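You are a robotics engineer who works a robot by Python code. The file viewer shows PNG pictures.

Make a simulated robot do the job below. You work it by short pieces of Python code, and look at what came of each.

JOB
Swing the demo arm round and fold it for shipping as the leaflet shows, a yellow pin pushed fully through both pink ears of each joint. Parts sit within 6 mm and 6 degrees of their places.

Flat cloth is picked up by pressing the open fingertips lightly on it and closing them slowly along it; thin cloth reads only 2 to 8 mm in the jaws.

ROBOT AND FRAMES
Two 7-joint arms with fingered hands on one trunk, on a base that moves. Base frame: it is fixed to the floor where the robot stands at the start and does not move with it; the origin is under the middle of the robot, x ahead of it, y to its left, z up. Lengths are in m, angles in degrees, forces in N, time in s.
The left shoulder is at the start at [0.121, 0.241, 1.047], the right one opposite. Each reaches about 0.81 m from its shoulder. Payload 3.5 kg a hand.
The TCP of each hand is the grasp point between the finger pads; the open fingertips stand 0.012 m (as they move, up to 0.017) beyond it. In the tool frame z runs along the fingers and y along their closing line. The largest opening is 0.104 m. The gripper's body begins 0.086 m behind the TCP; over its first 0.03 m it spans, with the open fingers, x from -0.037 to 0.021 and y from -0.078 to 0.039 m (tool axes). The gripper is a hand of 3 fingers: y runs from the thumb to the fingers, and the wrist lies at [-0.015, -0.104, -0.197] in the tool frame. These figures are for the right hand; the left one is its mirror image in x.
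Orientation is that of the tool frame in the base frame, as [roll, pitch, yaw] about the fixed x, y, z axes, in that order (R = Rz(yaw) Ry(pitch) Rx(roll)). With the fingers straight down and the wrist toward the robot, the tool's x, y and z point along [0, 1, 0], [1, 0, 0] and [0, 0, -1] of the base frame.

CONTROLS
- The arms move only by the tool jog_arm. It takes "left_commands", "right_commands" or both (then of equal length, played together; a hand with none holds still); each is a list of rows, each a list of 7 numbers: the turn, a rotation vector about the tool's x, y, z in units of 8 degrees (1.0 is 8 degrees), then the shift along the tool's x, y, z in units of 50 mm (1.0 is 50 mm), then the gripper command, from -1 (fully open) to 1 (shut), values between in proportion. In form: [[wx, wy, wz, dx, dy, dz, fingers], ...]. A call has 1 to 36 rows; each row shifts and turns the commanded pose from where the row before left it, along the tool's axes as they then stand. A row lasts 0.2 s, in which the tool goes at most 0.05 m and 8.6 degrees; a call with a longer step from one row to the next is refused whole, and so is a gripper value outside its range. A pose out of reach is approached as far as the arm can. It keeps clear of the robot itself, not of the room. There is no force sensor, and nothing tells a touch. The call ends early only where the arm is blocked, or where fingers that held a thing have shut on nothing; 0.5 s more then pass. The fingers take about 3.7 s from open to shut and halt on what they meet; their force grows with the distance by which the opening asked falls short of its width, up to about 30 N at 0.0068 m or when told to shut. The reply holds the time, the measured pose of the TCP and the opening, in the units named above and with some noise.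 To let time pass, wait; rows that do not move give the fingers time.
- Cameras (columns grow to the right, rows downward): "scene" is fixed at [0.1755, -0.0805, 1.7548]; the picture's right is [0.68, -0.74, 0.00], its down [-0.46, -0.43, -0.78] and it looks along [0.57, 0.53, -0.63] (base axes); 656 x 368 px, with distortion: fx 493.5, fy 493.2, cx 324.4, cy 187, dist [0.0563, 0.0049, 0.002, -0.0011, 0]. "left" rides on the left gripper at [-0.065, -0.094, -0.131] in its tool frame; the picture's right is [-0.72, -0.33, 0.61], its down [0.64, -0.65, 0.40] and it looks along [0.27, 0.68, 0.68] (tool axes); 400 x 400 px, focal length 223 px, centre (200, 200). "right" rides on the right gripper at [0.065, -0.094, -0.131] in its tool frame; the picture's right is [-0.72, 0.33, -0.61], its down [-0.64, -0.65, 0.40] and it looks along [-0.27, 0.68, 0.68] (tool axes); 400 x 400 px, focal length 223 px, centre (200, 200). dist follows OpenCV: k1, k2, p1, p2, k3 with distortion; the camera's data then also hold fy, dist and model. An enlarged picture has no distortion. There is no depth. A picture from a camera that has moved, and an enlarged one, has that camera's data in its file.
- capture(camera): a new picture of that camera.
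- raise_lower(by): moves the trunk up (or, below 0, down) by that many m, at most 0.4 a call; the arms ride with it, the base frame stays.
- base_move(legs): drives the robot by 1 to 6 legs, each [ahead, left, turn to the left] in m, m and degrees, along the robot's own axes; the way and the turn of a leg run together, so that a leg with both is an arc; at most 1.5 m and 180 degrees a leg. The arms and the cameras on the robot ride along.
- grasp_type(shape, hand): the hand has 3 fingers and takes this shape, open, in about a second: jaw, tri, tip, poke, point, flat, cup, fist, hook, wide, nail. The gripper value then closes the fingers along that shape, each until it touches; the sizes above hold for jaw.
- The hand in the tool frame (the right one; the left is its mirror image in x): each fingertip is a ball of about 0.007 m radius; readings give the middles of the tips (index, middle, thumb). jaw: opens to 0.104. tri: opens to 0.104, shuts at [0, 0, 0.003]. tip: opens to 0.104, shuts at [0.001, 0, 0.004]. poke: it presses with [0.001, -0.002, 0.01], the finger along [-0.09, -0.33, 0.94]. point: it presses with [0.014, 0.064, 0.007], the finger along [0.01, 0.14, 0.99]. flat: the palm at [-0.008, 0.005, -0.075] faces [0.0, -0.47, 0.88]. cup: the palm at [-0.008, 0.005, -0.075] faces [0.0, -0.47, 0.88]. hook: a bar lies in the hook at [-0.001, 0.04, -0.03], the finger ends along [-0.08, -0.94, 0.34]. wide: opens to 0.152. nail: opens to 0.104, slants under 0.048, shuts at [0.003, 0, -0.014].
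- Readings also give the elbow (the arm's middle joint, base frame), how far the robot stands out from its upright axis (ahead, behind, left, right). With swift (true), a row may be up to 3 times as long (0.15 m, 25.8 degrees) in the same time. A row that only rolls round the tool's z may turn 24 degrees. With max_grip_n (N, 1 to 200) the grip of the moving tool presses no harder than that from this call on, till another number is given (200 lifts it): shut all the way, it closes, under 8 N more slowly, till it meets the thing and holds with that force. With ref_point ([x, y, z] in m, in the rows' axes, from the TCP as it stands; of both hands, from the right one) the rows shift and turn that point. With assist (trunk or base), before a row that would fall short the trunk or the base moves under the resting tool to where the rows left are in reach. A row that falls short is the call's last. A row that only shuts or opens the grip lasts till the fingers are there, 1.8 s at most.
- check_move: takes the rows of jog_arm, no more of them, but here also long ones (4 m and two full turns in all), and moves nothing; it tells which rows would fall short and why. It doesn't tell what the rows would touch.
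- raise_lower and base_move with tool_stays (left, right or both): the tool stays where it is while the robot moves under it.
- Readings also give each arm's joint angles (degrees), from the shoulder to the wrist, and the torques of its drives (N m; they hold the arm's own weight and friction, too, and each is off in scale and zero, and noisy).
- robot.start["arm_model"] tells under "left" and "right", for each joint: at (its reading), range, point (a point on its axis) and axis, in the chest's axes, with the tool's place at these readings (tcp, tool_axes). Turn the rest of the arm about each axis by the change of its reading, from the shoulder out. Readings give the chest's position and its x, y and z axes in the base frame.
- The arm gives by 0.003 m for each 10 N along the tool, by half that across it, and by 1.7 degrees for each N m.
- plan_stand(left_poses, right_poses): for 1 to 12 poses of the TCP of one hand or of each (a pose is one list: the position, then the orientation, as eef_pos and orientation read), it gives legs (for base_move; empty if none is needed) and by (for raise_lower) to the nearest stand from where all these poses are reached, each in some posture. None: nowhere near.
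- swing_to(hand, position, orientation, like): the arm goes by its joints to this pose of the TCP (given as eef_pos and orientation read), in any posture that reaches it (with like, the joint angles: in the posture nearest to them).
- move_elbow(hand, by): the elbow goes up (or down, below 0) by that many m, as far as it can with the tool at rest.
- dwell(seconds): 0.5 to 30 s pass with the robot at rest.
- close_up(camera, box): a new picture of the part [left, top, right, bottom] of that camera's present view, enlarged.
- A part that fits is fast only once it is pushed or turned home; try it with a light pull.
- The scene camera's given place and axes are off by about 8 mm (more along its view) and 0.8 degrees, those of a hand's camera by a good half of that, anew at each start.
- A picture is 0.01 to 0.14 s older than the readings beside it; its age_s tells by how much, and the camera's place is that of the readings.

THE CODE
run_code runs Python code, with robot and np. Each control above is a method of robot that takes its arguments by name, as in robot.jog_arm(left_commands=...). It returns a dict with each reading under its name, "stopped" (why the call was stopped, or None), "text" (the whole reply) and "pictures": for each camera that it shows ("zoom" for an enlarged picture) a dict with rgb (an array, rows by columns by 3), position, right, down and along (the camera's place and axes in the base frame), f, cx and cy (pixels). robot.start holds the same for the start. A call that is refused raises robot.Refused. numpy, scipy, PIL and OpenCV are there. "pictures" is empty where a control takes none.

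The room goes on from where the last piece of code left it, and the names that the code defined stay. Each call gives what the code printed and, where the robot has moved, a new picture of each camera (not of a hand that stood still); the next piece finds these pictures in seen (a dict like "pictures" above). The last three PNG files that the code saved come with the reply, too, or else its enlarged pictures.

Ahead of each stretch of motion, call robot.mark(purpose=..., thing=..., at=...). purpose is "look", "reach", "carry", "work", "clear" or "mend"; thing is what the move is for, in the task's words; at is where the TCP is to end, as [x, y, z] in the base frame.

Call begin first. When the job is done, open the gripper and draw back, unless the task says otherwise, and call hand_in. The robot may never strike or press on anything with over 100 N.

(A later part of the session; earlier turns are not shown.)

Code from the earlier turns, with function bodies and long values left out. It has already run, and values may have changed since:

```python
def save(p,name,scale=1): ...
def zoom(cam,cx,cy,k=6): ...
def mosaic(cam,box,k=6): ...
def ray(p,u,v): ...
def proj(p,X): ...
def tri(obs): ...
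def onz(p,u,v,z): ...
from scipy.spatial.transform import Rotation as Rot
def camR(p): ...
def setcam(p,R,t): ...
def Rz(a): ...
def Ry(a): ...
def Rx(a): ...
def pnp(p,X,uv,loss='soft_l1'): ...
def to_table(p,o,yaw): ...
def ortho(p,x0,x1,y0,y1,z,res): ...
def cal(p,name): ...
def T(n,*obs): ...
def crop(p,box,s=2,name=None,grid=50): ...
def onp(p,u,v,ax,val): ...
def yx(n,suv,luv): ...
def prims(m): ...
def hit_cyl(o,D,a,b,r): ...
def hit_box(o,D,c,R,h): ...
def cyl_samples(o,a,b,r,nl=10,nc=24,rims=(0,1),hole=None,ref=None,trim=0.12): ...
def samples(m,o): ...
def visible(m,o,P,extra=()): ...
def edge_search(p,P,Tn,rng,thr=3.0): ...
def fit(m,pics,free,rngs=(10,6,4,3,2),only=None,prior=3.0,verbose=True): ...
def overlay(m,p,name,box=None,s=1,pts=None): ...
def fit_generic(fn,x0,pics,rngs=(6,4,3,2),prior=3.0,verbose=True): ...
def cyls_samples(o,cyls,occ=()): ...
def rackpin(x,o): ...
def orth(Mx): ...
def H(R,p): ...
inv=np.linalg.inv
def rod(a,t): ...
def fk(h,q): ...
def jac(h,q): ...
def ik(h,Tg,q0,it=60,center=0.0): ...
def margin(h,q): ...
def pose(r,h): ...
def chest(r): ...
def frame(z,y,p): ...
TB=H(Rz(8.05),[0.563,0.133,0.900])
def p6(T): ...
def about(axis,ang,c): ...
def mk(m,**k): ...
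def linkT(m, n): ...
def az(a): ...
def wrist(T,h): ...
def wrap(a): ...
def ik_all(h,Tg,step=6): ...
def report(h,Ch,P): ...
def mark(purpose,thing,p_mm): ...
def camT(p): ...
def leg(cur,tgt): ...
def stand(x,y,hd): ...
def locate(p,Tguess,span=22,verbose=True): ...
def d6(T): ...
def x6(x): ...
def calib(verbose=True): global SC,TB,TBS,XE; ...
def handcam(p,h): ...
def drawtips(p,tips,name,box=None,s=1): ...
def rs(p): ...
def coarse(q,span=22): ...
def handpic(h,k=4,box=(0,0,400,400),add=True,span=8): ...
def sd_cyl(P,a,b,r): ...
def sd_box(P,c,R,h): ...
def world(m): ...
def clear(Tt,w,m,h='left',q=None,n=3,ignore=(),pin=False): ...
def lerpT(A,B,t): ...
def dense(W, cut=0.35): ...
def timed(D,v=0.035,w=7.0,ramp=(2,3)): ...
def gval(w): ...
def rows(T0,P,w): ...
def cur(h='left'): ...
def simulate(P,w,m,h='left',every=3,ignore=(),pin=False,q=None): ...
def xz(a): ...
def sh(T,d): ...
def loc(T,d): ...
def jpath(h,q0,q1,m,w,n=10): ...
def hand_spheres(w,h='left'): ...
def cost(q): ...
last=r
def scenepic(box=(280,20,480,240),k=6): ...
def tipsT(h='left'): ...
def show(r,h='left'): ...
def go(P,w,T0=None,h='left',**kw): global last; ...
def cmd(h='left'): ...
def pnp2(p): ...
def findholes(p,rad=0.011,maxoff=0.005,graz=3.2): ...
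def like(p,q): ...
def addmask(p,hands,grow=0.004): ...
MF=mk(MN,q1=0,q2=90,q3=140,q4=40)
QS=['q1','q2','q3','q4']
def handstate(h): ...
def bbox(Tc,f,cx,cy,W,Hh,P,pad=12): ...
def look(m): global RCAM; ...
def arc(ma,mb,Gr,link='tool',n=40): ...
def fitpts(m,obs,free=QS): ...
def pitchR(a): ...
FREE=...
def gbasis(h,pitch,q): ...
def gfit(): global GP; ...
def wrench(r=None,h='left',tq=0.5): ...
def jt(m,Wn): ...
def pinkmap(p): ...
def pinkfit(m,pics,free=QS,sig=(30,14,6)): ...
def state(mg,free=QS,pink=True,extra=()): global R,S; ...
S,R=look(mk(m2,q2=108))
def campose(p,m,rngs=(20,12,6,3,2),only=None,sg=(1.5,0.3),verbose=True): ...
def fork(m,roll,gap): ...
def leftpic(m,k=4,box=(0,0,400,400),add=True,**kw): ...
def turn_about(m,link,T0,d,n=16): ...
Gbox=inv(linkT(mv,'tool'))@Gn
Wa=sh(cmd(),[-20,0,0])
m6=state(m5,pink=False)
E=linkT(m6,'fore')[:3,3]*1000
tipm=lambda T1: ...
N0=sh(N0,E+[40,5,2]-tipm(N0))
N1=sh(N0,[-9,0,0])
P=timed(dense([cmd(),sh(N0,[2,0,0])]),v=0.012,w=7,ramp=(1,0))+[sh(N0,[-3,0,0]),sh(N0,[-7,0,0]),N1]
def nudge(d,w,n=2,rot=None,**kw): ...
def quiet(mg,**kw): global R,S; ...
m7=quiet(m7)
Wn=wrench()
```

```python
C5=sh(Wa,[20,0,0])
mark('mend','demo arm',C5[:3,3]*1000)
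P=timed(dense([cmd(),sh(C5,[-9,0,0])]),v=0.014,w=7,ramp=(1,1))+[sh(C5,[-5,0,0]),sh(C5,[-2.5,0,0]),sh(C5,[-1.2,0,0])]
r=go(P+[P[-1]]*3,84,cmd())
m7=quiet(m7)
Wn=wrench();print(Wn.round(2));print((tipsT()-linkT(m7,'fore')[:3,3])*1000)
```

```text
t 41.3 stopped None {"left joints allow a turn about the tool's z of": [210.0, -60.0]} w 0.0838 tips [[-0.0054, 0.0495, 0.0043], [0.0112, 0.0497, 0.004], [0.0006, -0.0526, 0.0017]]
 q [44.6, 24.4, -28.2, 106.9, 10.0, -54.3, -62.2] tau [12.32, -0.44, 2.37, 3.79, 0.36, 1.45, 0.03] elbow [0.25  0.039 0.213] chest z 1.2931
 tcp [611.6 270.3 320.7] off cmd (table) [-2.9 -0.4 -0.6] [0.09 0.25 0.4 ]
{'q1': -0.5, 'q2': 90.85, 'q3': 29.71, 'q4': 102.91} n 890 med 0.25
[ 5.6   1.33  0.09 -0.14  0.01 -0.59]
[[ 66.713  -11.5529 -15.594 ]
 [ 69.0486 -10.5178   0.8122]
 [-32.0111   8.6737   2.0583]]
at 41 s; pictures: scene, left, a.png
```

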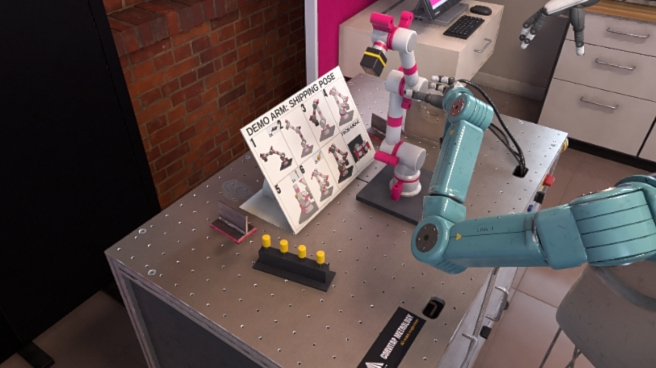

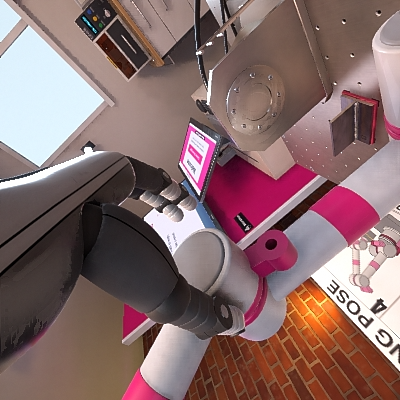

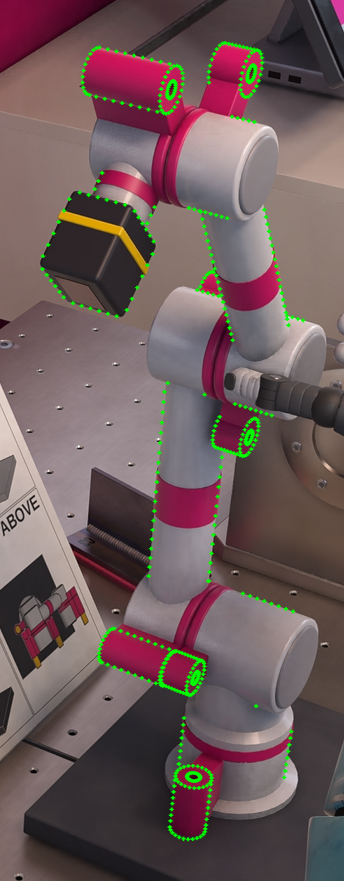

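```python
nudge([0.3,0,0],84,n=1)
m7=quiet(m7)
Wn=wrench();print(Wn.round(2));print((tipsT()-linkT(m7,'fore')[:3,3])*1000)
```

```text
t 41.9 stopped None {"left joints allow a turn about the tool's z of": [210.0, -60.0]} w 0.0827 tips [[-0.0054, 0.0495, 0.0043], [0.0112, 0.0497, 0.004], [0.0004, -0.0521, 0.0015]]
 q [44.6, 24.3, -28.2, 106.9, 9.9, -54.3, -62.2] tau [13.16, -1.56, 1.84, 3.56, 0.72, 1.79, 0.01] elbow [0.247 0.038 0.215] chest z 1.2931
 tcp [610.5 271.1 321. ] off cmd (table) [-4.3  0.5 -0.3] [0.22 0.33 0.69]
{'q1': -0.51, 'q2': 90.84, 'q3': 29.7, 'q4': 102.95} n 891 med 0.25
[10.71  3.84  1.31 -0.46  0.31 -0.63]
[[ 65.5981 -10.4219 -15.3793]
 [ 67.952   -9.4132   1.0259]
 [-32.7827   8.9501   2.2275]]
at 42 s; pictures: scene, a.png
```

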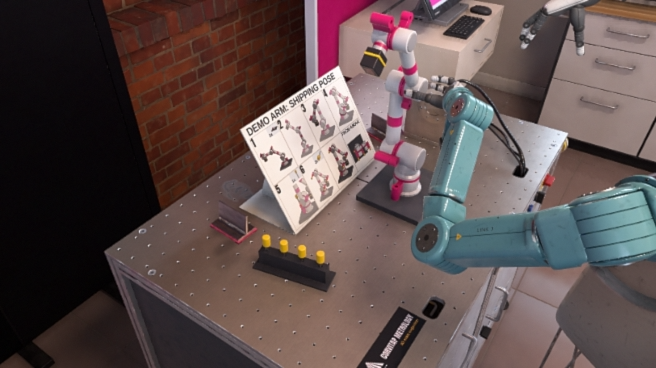

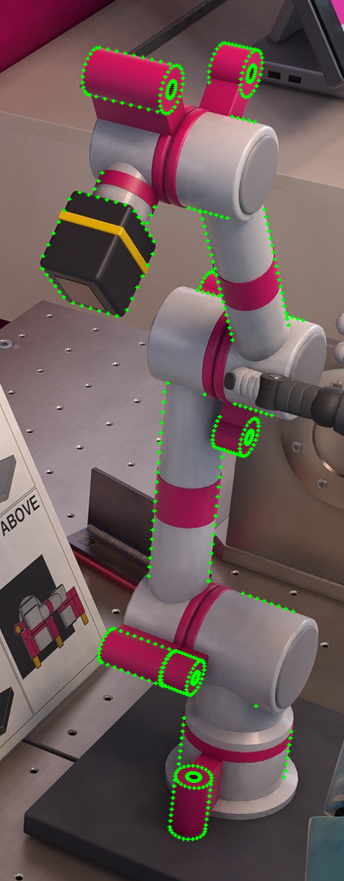

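```python
nudge([1.0,0,0],84,n=1)
m7=quiet(m7)
Wn=wrench();print(Wn.round(2));print((tipsT()-linkT(m7,'fore')[:3,3])*1000)
m7=quiet(m7)
```

```text
t 42.3 stopped None {"left joints allow a turn about the tool's z of": [210.0, -60.0]} w 0.084 tips [[-0.0054, 0.0495, 0.0043], [0.0112, 0.0497, 0.004], [0.0004, -0.0507, 0.0035]]
 q [44.7, 24.1, -28.3, 106.8, 9.7, -54.4, -62.1] tau [13.42, -1.91, 1.7, 3.6, 0.57, 1.77, 0.0] elbow [0.249 0.04  0.215] chest z 1.2931
 tcp [611.1 270.  321. ] off cmd (table) [-4.8 -0.6 -0.3] [0.15 0.29 0.59]
{'q1': -0.54, 'q2': 90.56, 'q3': 29.79, 'q4': 102.94} n 894 med 0.25
[11.97  3.44  1.63 -0.43  0.39 -0.22]
[[ 65.1774 -11.5955 -15.3492]
 [ 67.5213 -10.5716   1.0565]
 [-31.4203   9.6042   1.7907]]
{'q1': -0.54, 'q2': 90.56, 'q3': 29.78, 'q4': 102.93} n 893 med 0.25
at 42 s; pictures: scene, a.png
```

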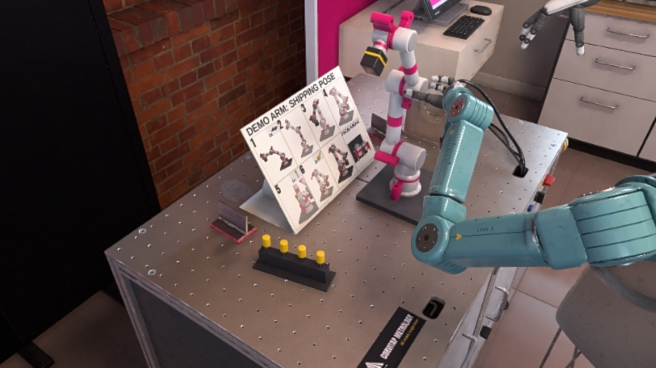

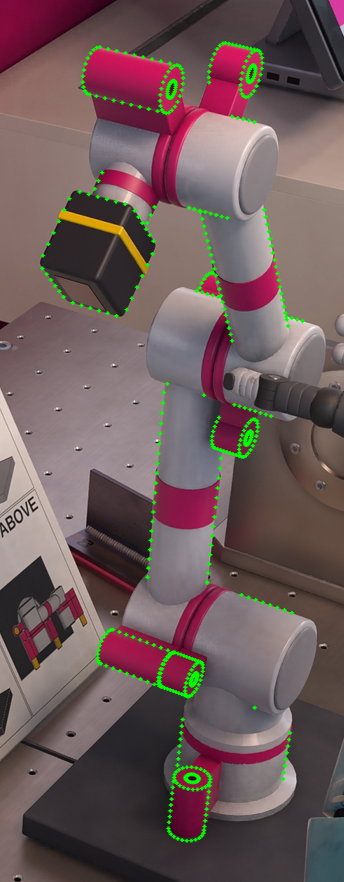

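```python
nudge([1.1,0,0],84,n=1)
m7=quiet(m7)
Wn=wrench();print(Wn.round(2));print((tipsT()-linkT(m7,'fore')[:3,3])*1000)
```

```text
t 42.7 stopped None {"left joints allow a turn about the tool's z of": [210.0, -60.0]} w 0.084 tips [[-0.0054, 0.0495, 0.0043], [0.0112, 0.0497, 0.004], [0.0011, -0.0504, 0.003]]
 q [44.8, 24.0, -28.4, 106.5, 9.5, -54.2, -62.1] tau [13.02, -1.9, 1.76, 3.35, 0.6, 1.72, 0.03] elbow [0.252 0.039 0.215] chest z 1.2931
 tcp [612.5 270.8 320.9] off cmd (table) [-4.4  0.2 -0.4] [0.29 0.37 0.68]
{'q1': -0.54, 'q2': 89.76, 'q3': 29.75, 'q4': 102.98} n 891 med 0.25
[11.77  3.92  0.89 -0.38  0.3  -0.3 ]
[[ 63.815  -10.6625 -15.541 ]
 [ 66.1806  -9.6732   0.8637]
 [-32.506    9.8541   2.4948]]
at 43 s; pictures: scene, a.png
```

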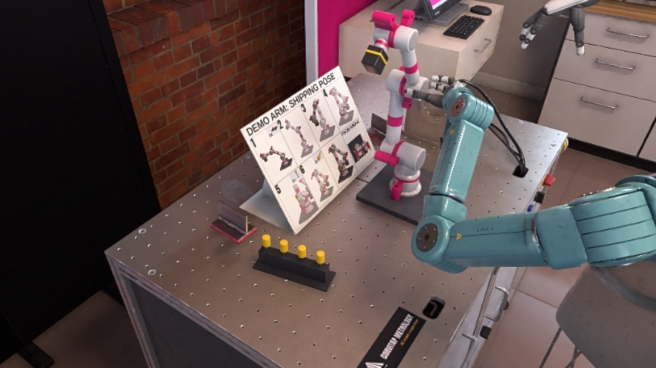

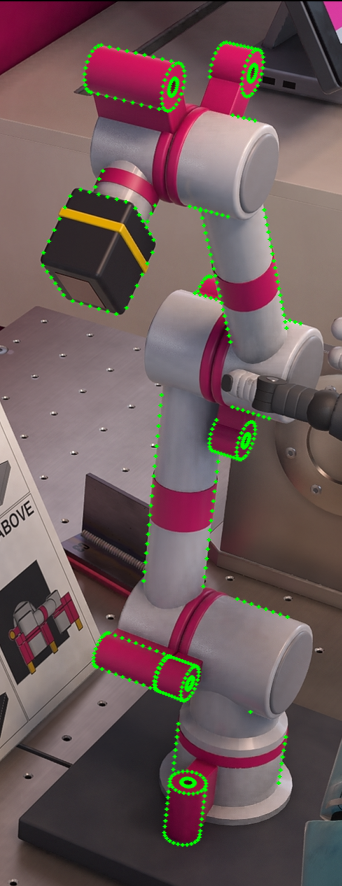

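```python
G1=linkT(mk(m7,q2=89.6),'tool')@Gbox
Wa=sh(cmd(),[-18,0,0]);Wb=sh(cmd(),[-32,-52,4]);Wc=loc(G1,[-4,0,-105]);W0=lerpT(cmd(),Wa,0.55)
P=[W0]+timed(dense([W0,Wa,Wb,Wc,G1],cut=[(0.3,0.1),(0.4,0.25),(0.25,0.45)]),v=0.032,w=7,ramp=(3,3))
ws=np.r_[[84]*5,[70]*(len(P)-5)]
mark('reach','demo arm',G1[:3,3]*1000)
r=go(P,ws,cmd())
m8=state(m7,pink=False)
FREE.append(('left',3.93,last['left_joint angles'],last['left_joint torques']));gfit()
Lp=leftpic(m8);print(d6(inv(linkT(m8,'tool')@Gbox)@camT(Lp)@inv(XE['left'])))
overlay(m8,Lp,'b.png',box=(0,0,1600,1600),s=0.7);
```

```text
t 46.1 stopped None {"left joints allow a turn about the tool's z of": [160.0, -120.0]} w 0.0695 tips [[-0.0064, 0.0424, 0.0042], [0.0113, 0.0416, 0.0039], [-0.0004, -0.0426, 0.0022]]
 q [72.2, 41.9, -31.7, 103.8, 37.6, -91.9, -92.6] tau [13.14, 1.52, 4.71, 0.89, -0.44, 0.65, -0.09] elbow [0.2   0.106 0.346] chest z 1.2927
 tcp [469.2 327.6 428.9] off cmd (table) [ 1.5 -0.1 -0.3] [-0.03  0.31  0.22]
{'q1': -0.55, 'q2': 89.35, 'q3': 29.69, 'q4': 103.06} n 623 med 0.25
campose [ 0.65 -0.01 -0.61  0.02 -0.13 -0.01] 376 0.24
seen - reading (tool) [-0.39 -0.46 -0.27 -0.1   0.07 -0.05]
[-1.03  0.27 -0.29  0.04 -0.14  0.  ]
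at 46 s; pictures: scene, left, a.png, b.png
```

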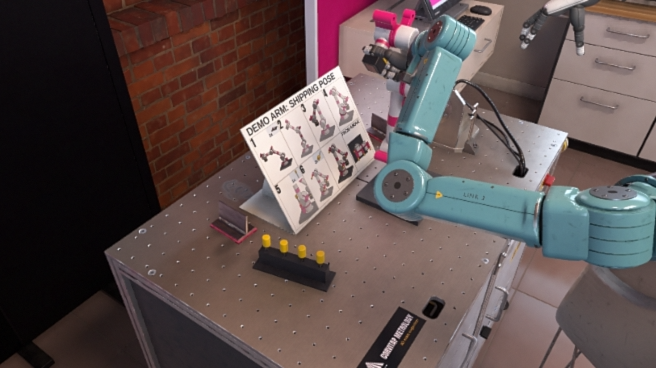

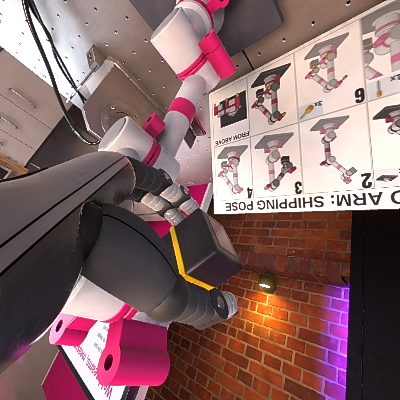

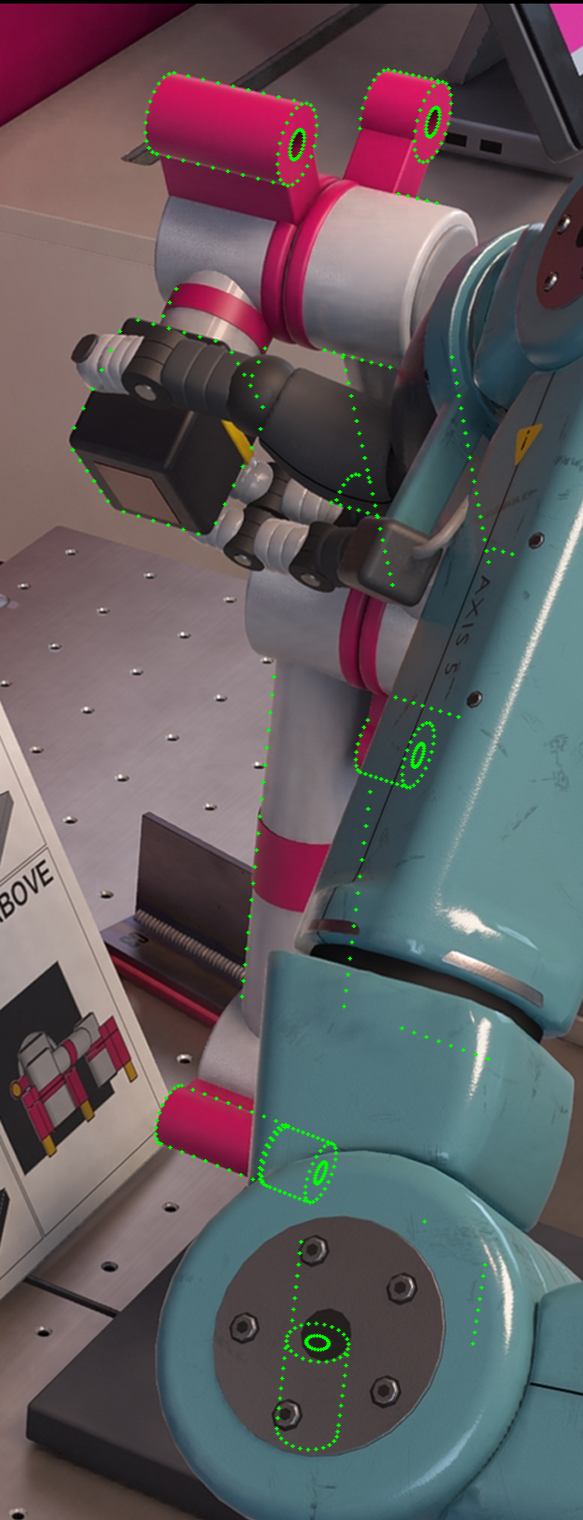

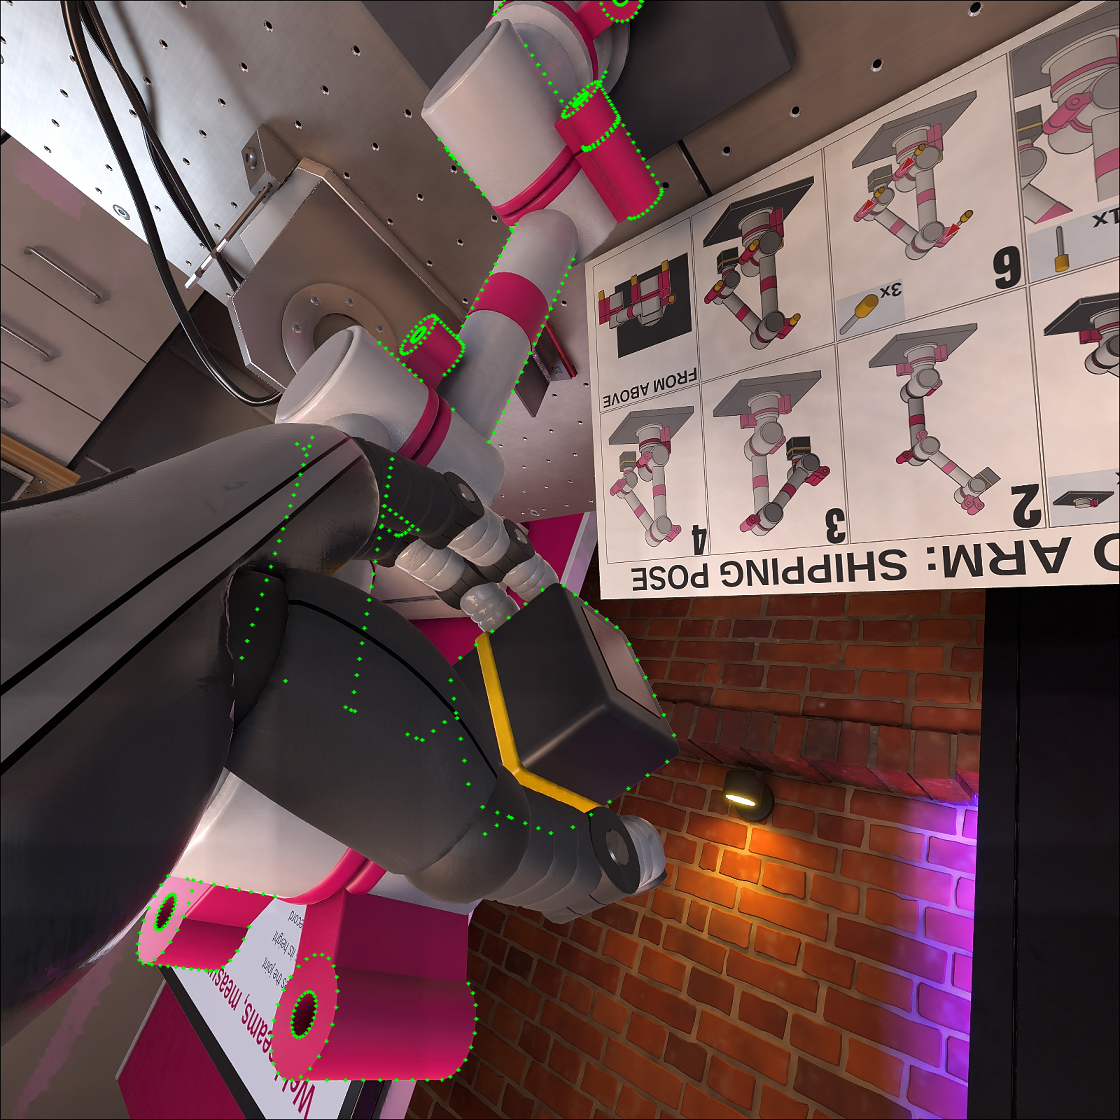

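```python
G0=cmd();Gb=inv(linkT(m8,'tool'))@G0
mh=mk(m8,q3=92,q4=56)
P=timed(arc(m8,mh,Gb),v=0.022,w=5,ramp=(3,2));print(len(P))
mark('work','demo arm',(linkT(MF,'tool')@Gb)[:3,3]*1000)
r=go([G0]+P,0,cmd(),max_grip_n=22)
S,R=look(mh);mg=pinkfit(mk(mh,q3=88,q4=64),[S,R],['q3','q4'])
m9=state(mg,pink=False)
Wn=wrench();print(Wn.round(2),jt(m9,Wn).round(2));print(d6(inv(linkT(m9,'tool')@Gb)@cur()))
```

```text
12
t 50.4 stopped None {"left joints allow a turn about the tool's z of": [160.0, -130.0]} w 0.0374 tips [[-0.0049, 0.0257, 0.004], [0.0112, 0.0258, 0.0047], [-0.001, -0.0289, 0.0029]]
 q [22.9, 57.6, -12.2, 117.5, 31.1, -53.9, -78.4] tau [5.86, 8.13, 4.98, 0.96, -0.23, -0.16, 0.01] elbow [0.064 0.026 0.264] chest z 1.2937
 tcp [396.3 325.7 267. ] off cmd (table) [ 2.6 -2.8  1.6] [0.19 0.34 0.2 ]
{'q1': -0.21, 'q2': 89.43, 'q3': 90.9, 'q4': 58.83} n 765 med 0.25
[-5.37  0.74 -2.43 -0.35 -0.2  -1.08] [-0.95  1.45  0.38 -0.03]
[ 0.42  1.64 -1.43  0.07 -0.04  2.16]
at 50 s; pictures: scene, left, a.png, b.png
```

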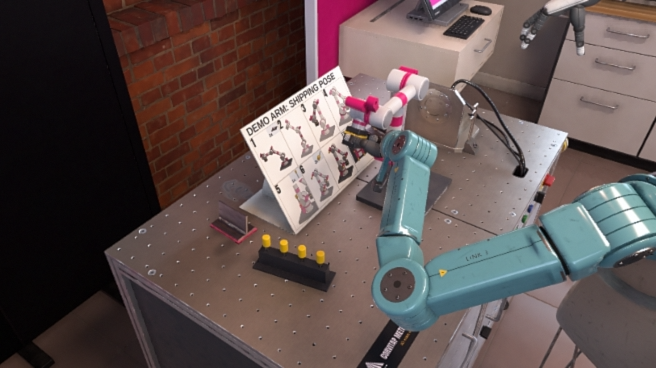

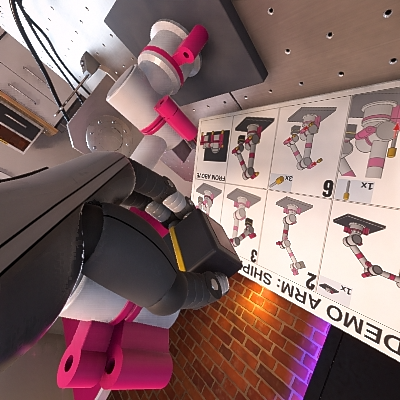

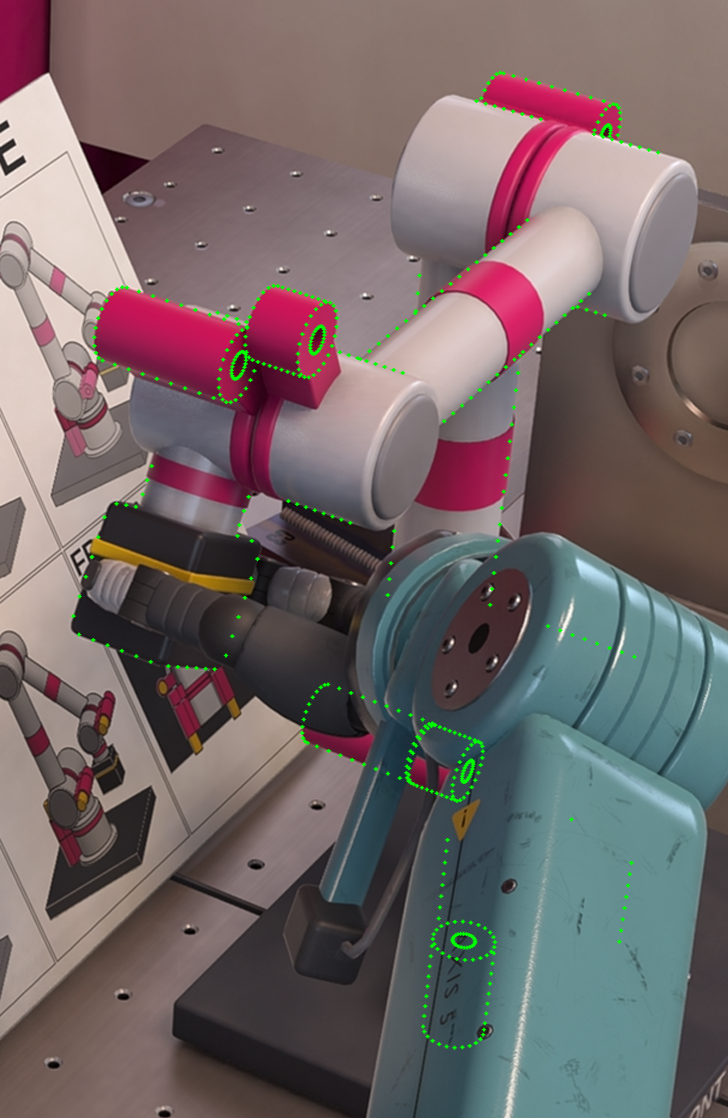

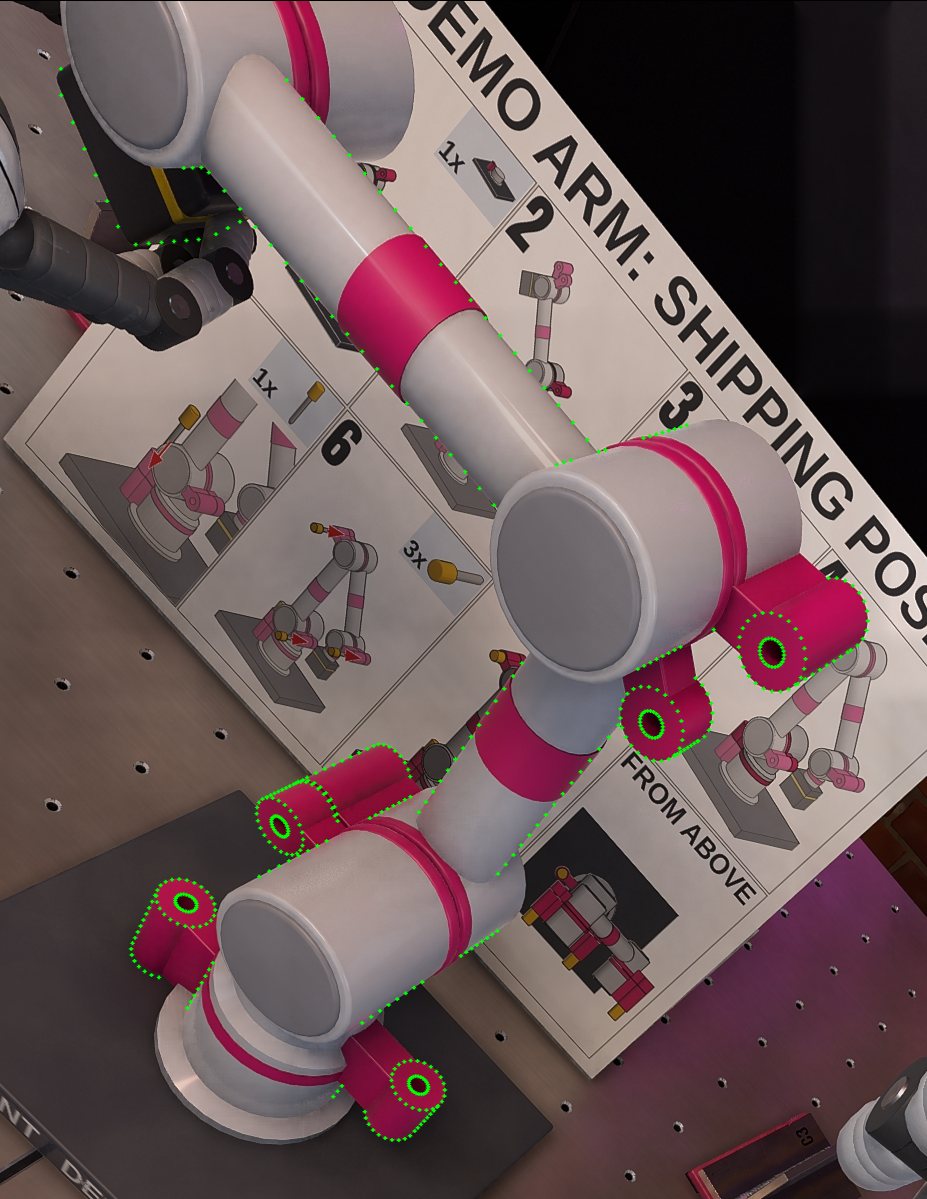

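```python
mh2=mk(m8,q2=90.1,q3=134,q4=42)
P=timed(arc(mh,mh2,Gb),v=0.022,w=5,ramp=(2,3));print(len(P))
r=go(P+[P[-1]],0,cmd())
m9=state(mk(mh2,q2=89.6,q3=133,q4=45),pink=False)
m9=fit(m9,[S,R],QS,rngs=(20,12,7,4,2),prior=10)
overlay(m9,S,'a.png',s=1.2);overlay(m9,R,'b.png',s=1)
Wn=wrench();print(Wn.round(2),jt(m9,Wn).round(2));print(d6(inv(linkT(m9,'tool')@Gb)@cur()))
```

```text
10
t 52.9 stopped None {"left joints allow a turn about the tool's z of": [220.0, -180.0]} w 0.0369 tips [[-0.0049, 0.0257, 0.004], [0.0112, 0.0258, 0.0047], [0.0005, -0.0285, 0.0031]]
 q [13.0, 29.4, -9.8, 96.1, 13.1, -14.4, -74.0] tau [6.07, 4.28, 2.56, 1.99, 0.03, -0.37, 0.11] elbow [ 0.145 -0.047  0.151] chest z 1.2926
 tcp [469.3 328.3 144.1] off cmd (table) [-0.7  0.6  3.1] [0.27 0.06 0.24]
{'q1': -0.91, 'q2': 89.46, 'q3': 132.77, 'q4': 44.14} n 798 med 0.25
{'q1': -0.91, 'q2': 89.46, 'q3': 132.77, 'q4': 44.15} n 799 med 0.25
[ 1.64  4.5  -5.87  0.01  0.03 -0.33] [-0.99  0.69  1.02  0.1 ]
[-0.93  0.31 -0.15  0.62  0.19  0.35]
at 53 s; pictures: scene, left, a.png, b.png
```

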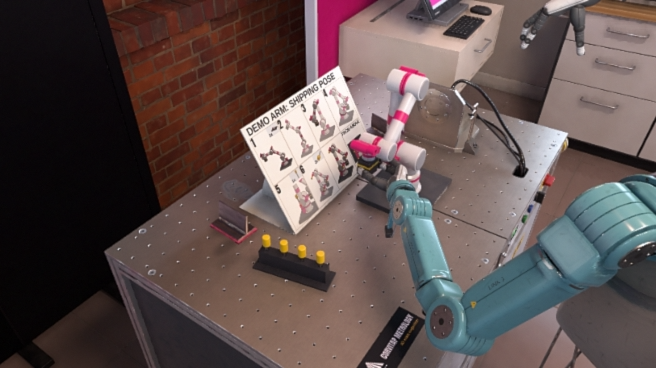

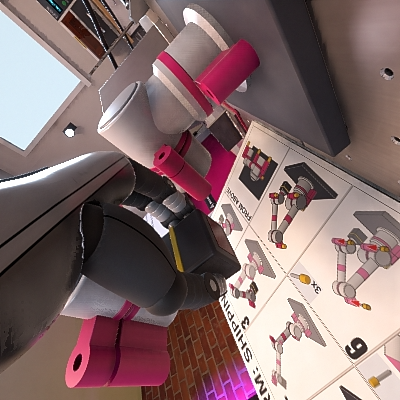

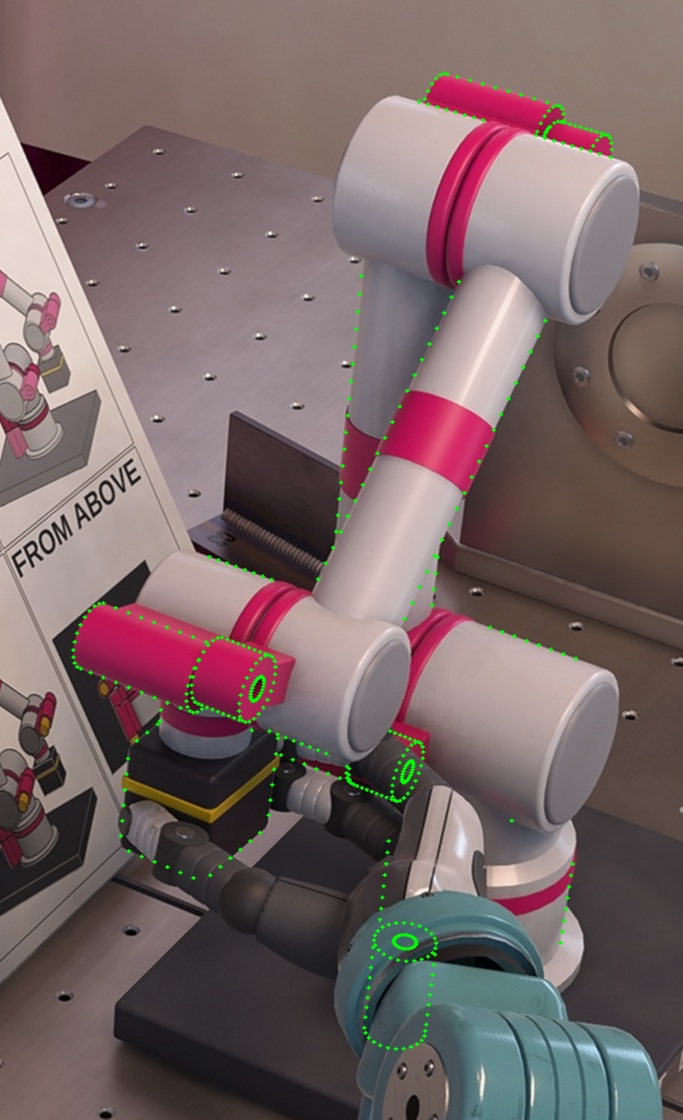

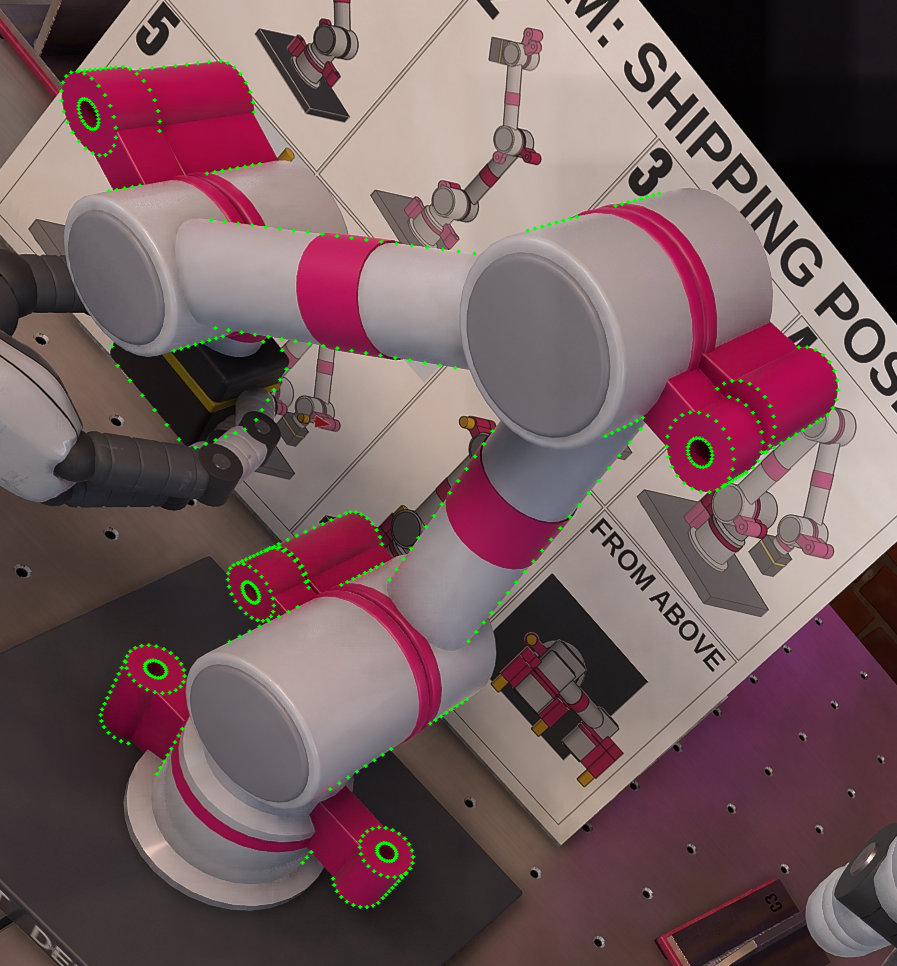

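```python
mh3=mk(mh2,q3=134+7.0,q4=42-3.9)
P=timed(arc(mh2,mh3,Gb),v=0.009,w=3,ramp=(1,2));print(len(P))
r=go(P+[P[-1]]*2,0,cmd())
m10=state(mk(m9,q3=139.8,q4=40.2),pink=False)
Wn=wrench();print(Wn.round(2),jt(m10,Wn).round(2));print(d6(inv(linkT(m10,'tool')@Gb)@cur()))
def earoff(m,pics,j):
    # offset between the two ears of a joint, from the ears alone
    a,b,q={'S':('eS0','eS1','q2'),'E':('eE0','eE1','q3'),'W':('eW0','eW1','q4'),'B':('eB0','eB1','q1')}[j]
    C=prims(m)[0];L=linkT(m,{'S':'upper','E':'fore','W':'tool','B':'turret'}[j]);ax=np.array([0,0,1.]) if j=='B' else -L[:3,1]
    out=[]
    for p in pics:
        P,Tn,K=samples(m,p['position']);vis=visible(m,p['position'],P)&np.array([k[:3] in(a,b) for k in K]);mv_=np.array([k[:3]==b for k in K])[:,None]
        tg=np.cross(ax,P-L[:3,3])*np.pi/180
        if vis.sum()<20: continue
        x=fit_generic(lambda x,o:(P+x[:3]/1000+mv_*tg*x[3],Tn,vis),np.zeros(4),[p],rngs=(8,4,2),prior=np.array([1,1,1,3]),verbose=False)
        out.append(round(float(m[q]+x[3]),2))
    return out
Lp=leftpic(m10,add=False,k=5)
for j in 'SEW': print(j,earoff(m10,[S,R,Lp],j))
overlay(m10,Lp,'c.png',box=(0,0,1400,2000),s=0.7);
```

```text
5
t 54.3 stopped None {"left joints allow a turn about the tool's z of": [230.0, -180.0]} w 0.0369 tips [[-0.0049, 0.0257, 0.004], [0.0112, 0.0258, 0.0047], [0.0005, -0.0285, 0.0031]]
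 q [14.3, 25.3, -10.3, 91.3, 11.6, -9.5, -74.3] tau [5.72, 3.42, 2.02, 2.3, 0.07, -0.24, 0.07] elbow [ 0.165 -0.052  0.146] chest z 1.2926
 tcp [487.5 327.2 130.2] off cmd (table) [-1.3 -0.3  3.3] [0.26 0.2  0.1 ]
{'q1': -0.92, 'q2': 89.49, 'q3': 139.18, 'q4': 41.61} n 786 med 0.25
[ 0.72  2.11 -6.41  0.29 -0.14 -0.28] [-0.55  0.83  0.98  0.17]
[-1.39  0.61 -0.92  0.53  0.1   1.28]
campose [-0.1   0.69  0.67 -0.07 -0.13 -0.05] 230 0.27
seen - reading (tool) [ 1.07 -0.02  0.51 -0.05  0.07 -0.13]
S [89.49, 89.49, 89.55]
E [139.08, 139.22, 139.18]
W [41.27, 41.62, 41.28]
at 54 s; pictures: scene, left, a.png, b.png, c.png
```

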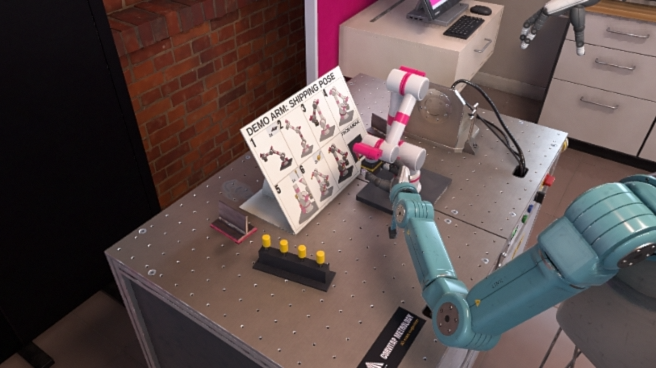

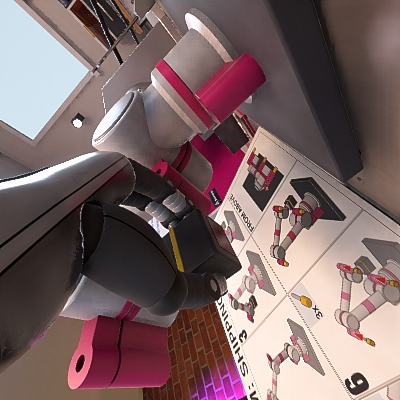

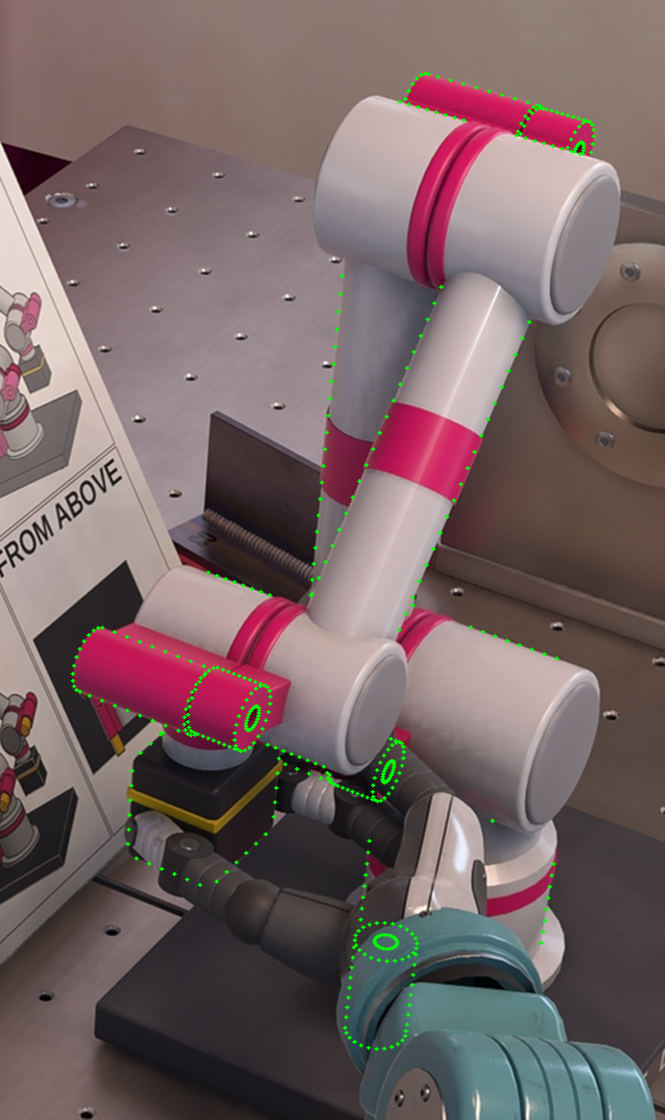

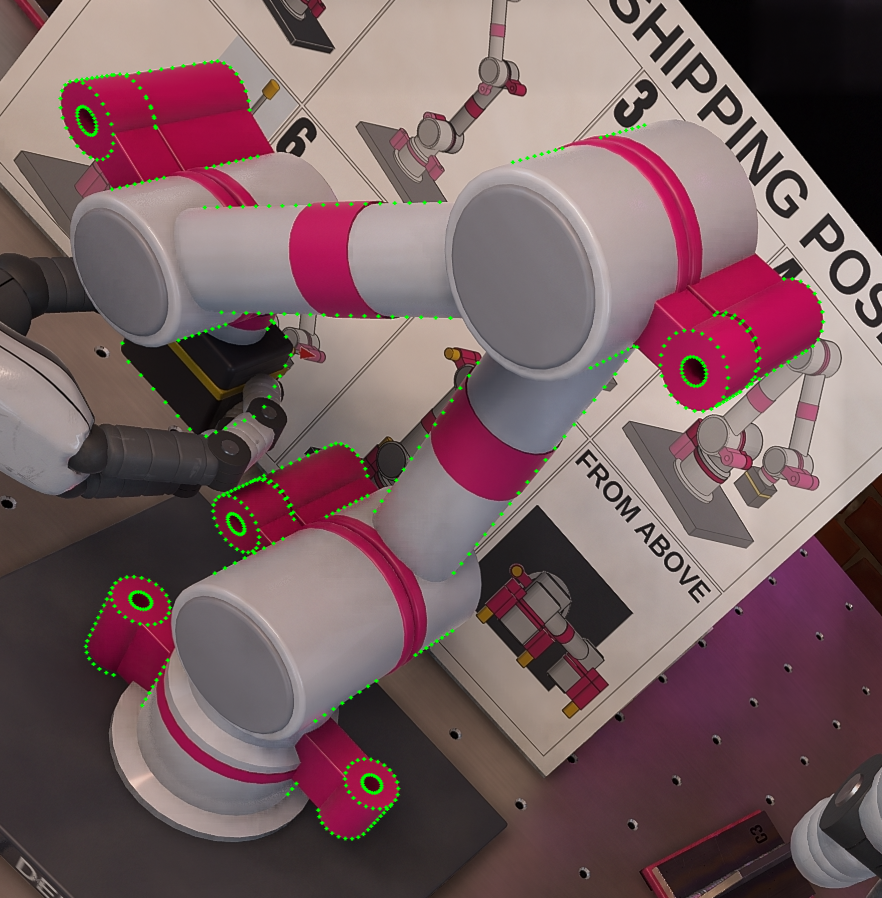

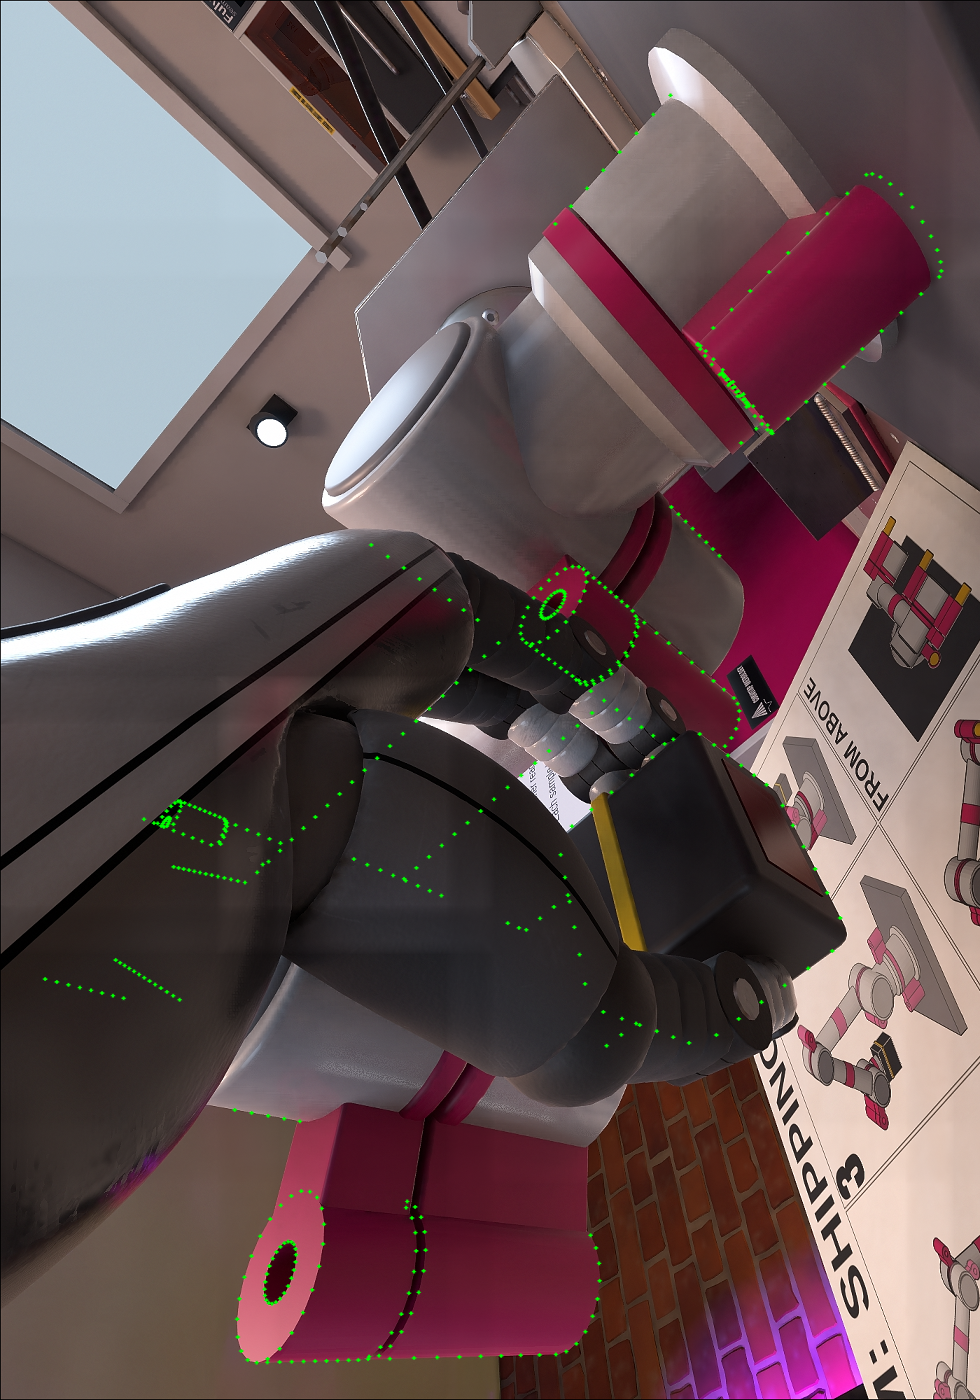

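```python
Ch=inv(TB)@chest(last)
def pushpose(m,gap,pitch=30,yaw=0,w=70):
    # thumb on the trailing cap of the wrist hub
    Tt=linkT(m,'turret');Wl=(inv(Tt)@linkT(m,'tool'))[:3,3]
    a=np.radians(pitch);d=az(-90+yaw)
    T1=frame(d*np.sin(a)+[0,0,-np.cos(a)],d*np.cos(a)+[0,0,np.sin(a)],[0,0,0])
    T1[:3,3]=Wl+np.array([0,77+7.5+gap,0])/1000-T1[:3,:3]@[0,-(w/2+7.5)/1000,0.003]
    return Tt@T1
for pitch,yaw in((35,0),(45,20),(55,25)):
    print(pitch,yaw,clear(pushpose(MF,0,pitch,yaw),70,MF,n=4,ignore=('leaflet',)))
    report('left',Ch,{str(a):pushpose(mk(MF,q1=a),0,pitch,yaw) for a in(35,45,55,90,135,180)})
ms=[mk(mh3,q1=a) for a in np.arange(5,81,5)]
print(robot.check_move(left_commands=rows(cmd(),[linkT(m_,'tool')@Gb for m_ in ms],0))['text'])
simulate([linkT(m_,'tool')@Gb for m_ in ms],40,ms,ignore=('box',));
```

```text
35 0 [(-0.2, 'tF', 'middletip'), (0.0, 'hW1', 'thumbtip'), (2.5, 'weW1', 'thumbtip'), (8.5, 'tN', 'thumbtip')]
35       | none | none
45       | none | none
55       | [ 69  44 -54  48 137 -90 -88] m25 el[0.2  0.1  0.33] z[0.28 0.44] | [  92   46 -109   48   -4   83   76] m32 el[0.19 0.11 0.39] z[0.28 0.44]
90       | [ 28  24   3 104  75 -73 -39] m40 el[ 0.2  -0.01  0.17] z[0.16 0.52] | [ 68  66 -73 104 -53  21 128] m40 el[0.09 0.08 0.35] z[0.16 0.52]
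135      | [ 29   9 -23 115  -4 -66  21] m29 el[ 0.28 -0.05  0.15] z[0.14 0.51] | none
180      | [  93    0 -109   61   28  -92  108] m23 el[0.42 0.03 0.4 ] z[0.24 0.47] | [  99   -3 -119   61 -141   88  -66] m20 el[0.43 0.02 0.42] z[0.24 0.47]
45 20 [(0.1, 'hW1', 'thumbtip'), (2.6, 'weW1', 'thumbtip'), (2.7, 'tF', 'middletip'), (8.6, 'tN', 'thumbtip')]
35       | none | none
45       | [ 60  42 -35  44 133 -89 -88] m26 el[0.19 0.09 0.3 ] z[0.27 0.41] | [ 82  49 -95  44  -1  81  76] m34 el[0.18 0.11 0.36] z[0.27 0.41]
55       | [ 41  42 -13  71 120 -75 -73] m40 el[0.15 0.06 0.25] z[0.21 0.46] | [ 78  61 -89  71  -3  58  77] m57 el[0.11 0.09 0.37] z[0.21 0.46]
90       | [ 16  10  11 118  56 -62 -33] m26 el[ 0.22 -0.08  0.13] z[0.13 0.44] | [  93   70 -114  118  133   21  -50] m26 el[0.08 0.08 0.4 ] z[0.13 0.44]
135      | [ 30   9 -38 113 -38 -72  48] m31 el[ 0.28 -0.05  0.15] z[0.13 0.50] | [  24    1  -30  113  139   66 -140] m24 el[ 0.3  -0.09  0.14] z[0.13 0.50]
180      | none | none
55 25 [(0.1, 'hW1', 'thumbtip'), (2.6, 'weW1', 'thumbtip'), (8.6, 'tN', 'thumbtip'), (17.2, 'tF', 'middletip')]
35       | none | none
45       | [ 51  39 -19  47 132 -87 -88] m28 el[0.19 0.07 0.27] z[0.25 0.39] | [ 70  51 -77  47  -2  79  75] m36 el[0.16 0.1  0.33] z[0.25 0.39]
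55       | [ 33  36   0  73 120 -74 -75] m41 el[0.16 0.03 0.21] z[0.19 0.42] | [ 57  62 -64  73  -3  56  74] m59 el[0.1  0.07 0.32] z[0.19 0.42]
90       | [  9   9  12 120  61 -47 -39] m24 el[ 0.21 -0.12  0.12] z[0.12 0.42] | [   9    9   12  120 -119   47  141] m24 el[ 0.21 -0.12  0.12] z[0.12 0.42]
135      | [ 32  14 -49 110 -52 -76  63] m34 el[ 0.27 -0.04  0.16] z[0.13 0.48] | [  32   14  -49  110  128   76 -117] m34 el[ 0.27 -0.04  0.16] z[0.13 0.48]
180      | none | none
every row is in reach
left fingertips at the last pose, as now bent (base frame): [[1.07, 0.406, 1.002], [1.07, 0.406, 1.018], [1.062, 0.351, 1.009]]
0 [484. 317. 127.] [ 12  16  -4  94   4 -13 -77] e0.0 el [ 0.19 -0.09  0.13] [(6.4, 'eS0', 'middle1'), (9.2, 'eS1', 'middle2')]
3 [477. 287. 127.] [ 10 -11  10  99 -18 -15 -83] e0.0 el [ 0.29 -0.18  0.12] [(6.4, 'eS0', 'middle1'), (9.2, 'eS1', 'middle2')]
6 [478. 255. 127.] [ 10 -23   9  96 -83 -20 -31] e0.2 el [ 0.34 -0.21  0.14] [(6.4, 'eS0', 'middle1'), (9.2, 'eS1', 'middle2')]
9 [487. 226. 127.] [  15  -23   -1   86 -102  -47  -11] e0.0 el [ 0.36 -0.2   0.14] [(6.4, 'eS0', 'middle1'), (9.2, 'eS1', 'middle2')]
12 [504. 199. 127.] [  26  -23   -7   67 -105  -73   -3] e0.2 el [ 0.39 -0.16  0.16] [(6.4, 'eS0', 'middle1'), (9.2, 'eS1', 'middle2')]
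15 [526. 178. 127.] [ 48 -23 -12  30 -94 -99  13] e2.6 el [ 0.44 -0.1   0.23] [(6.4, 'eS0', 'middle1'), (9.2, 'eS1', 'middle2')]
at 54 s; pictures: scene
```

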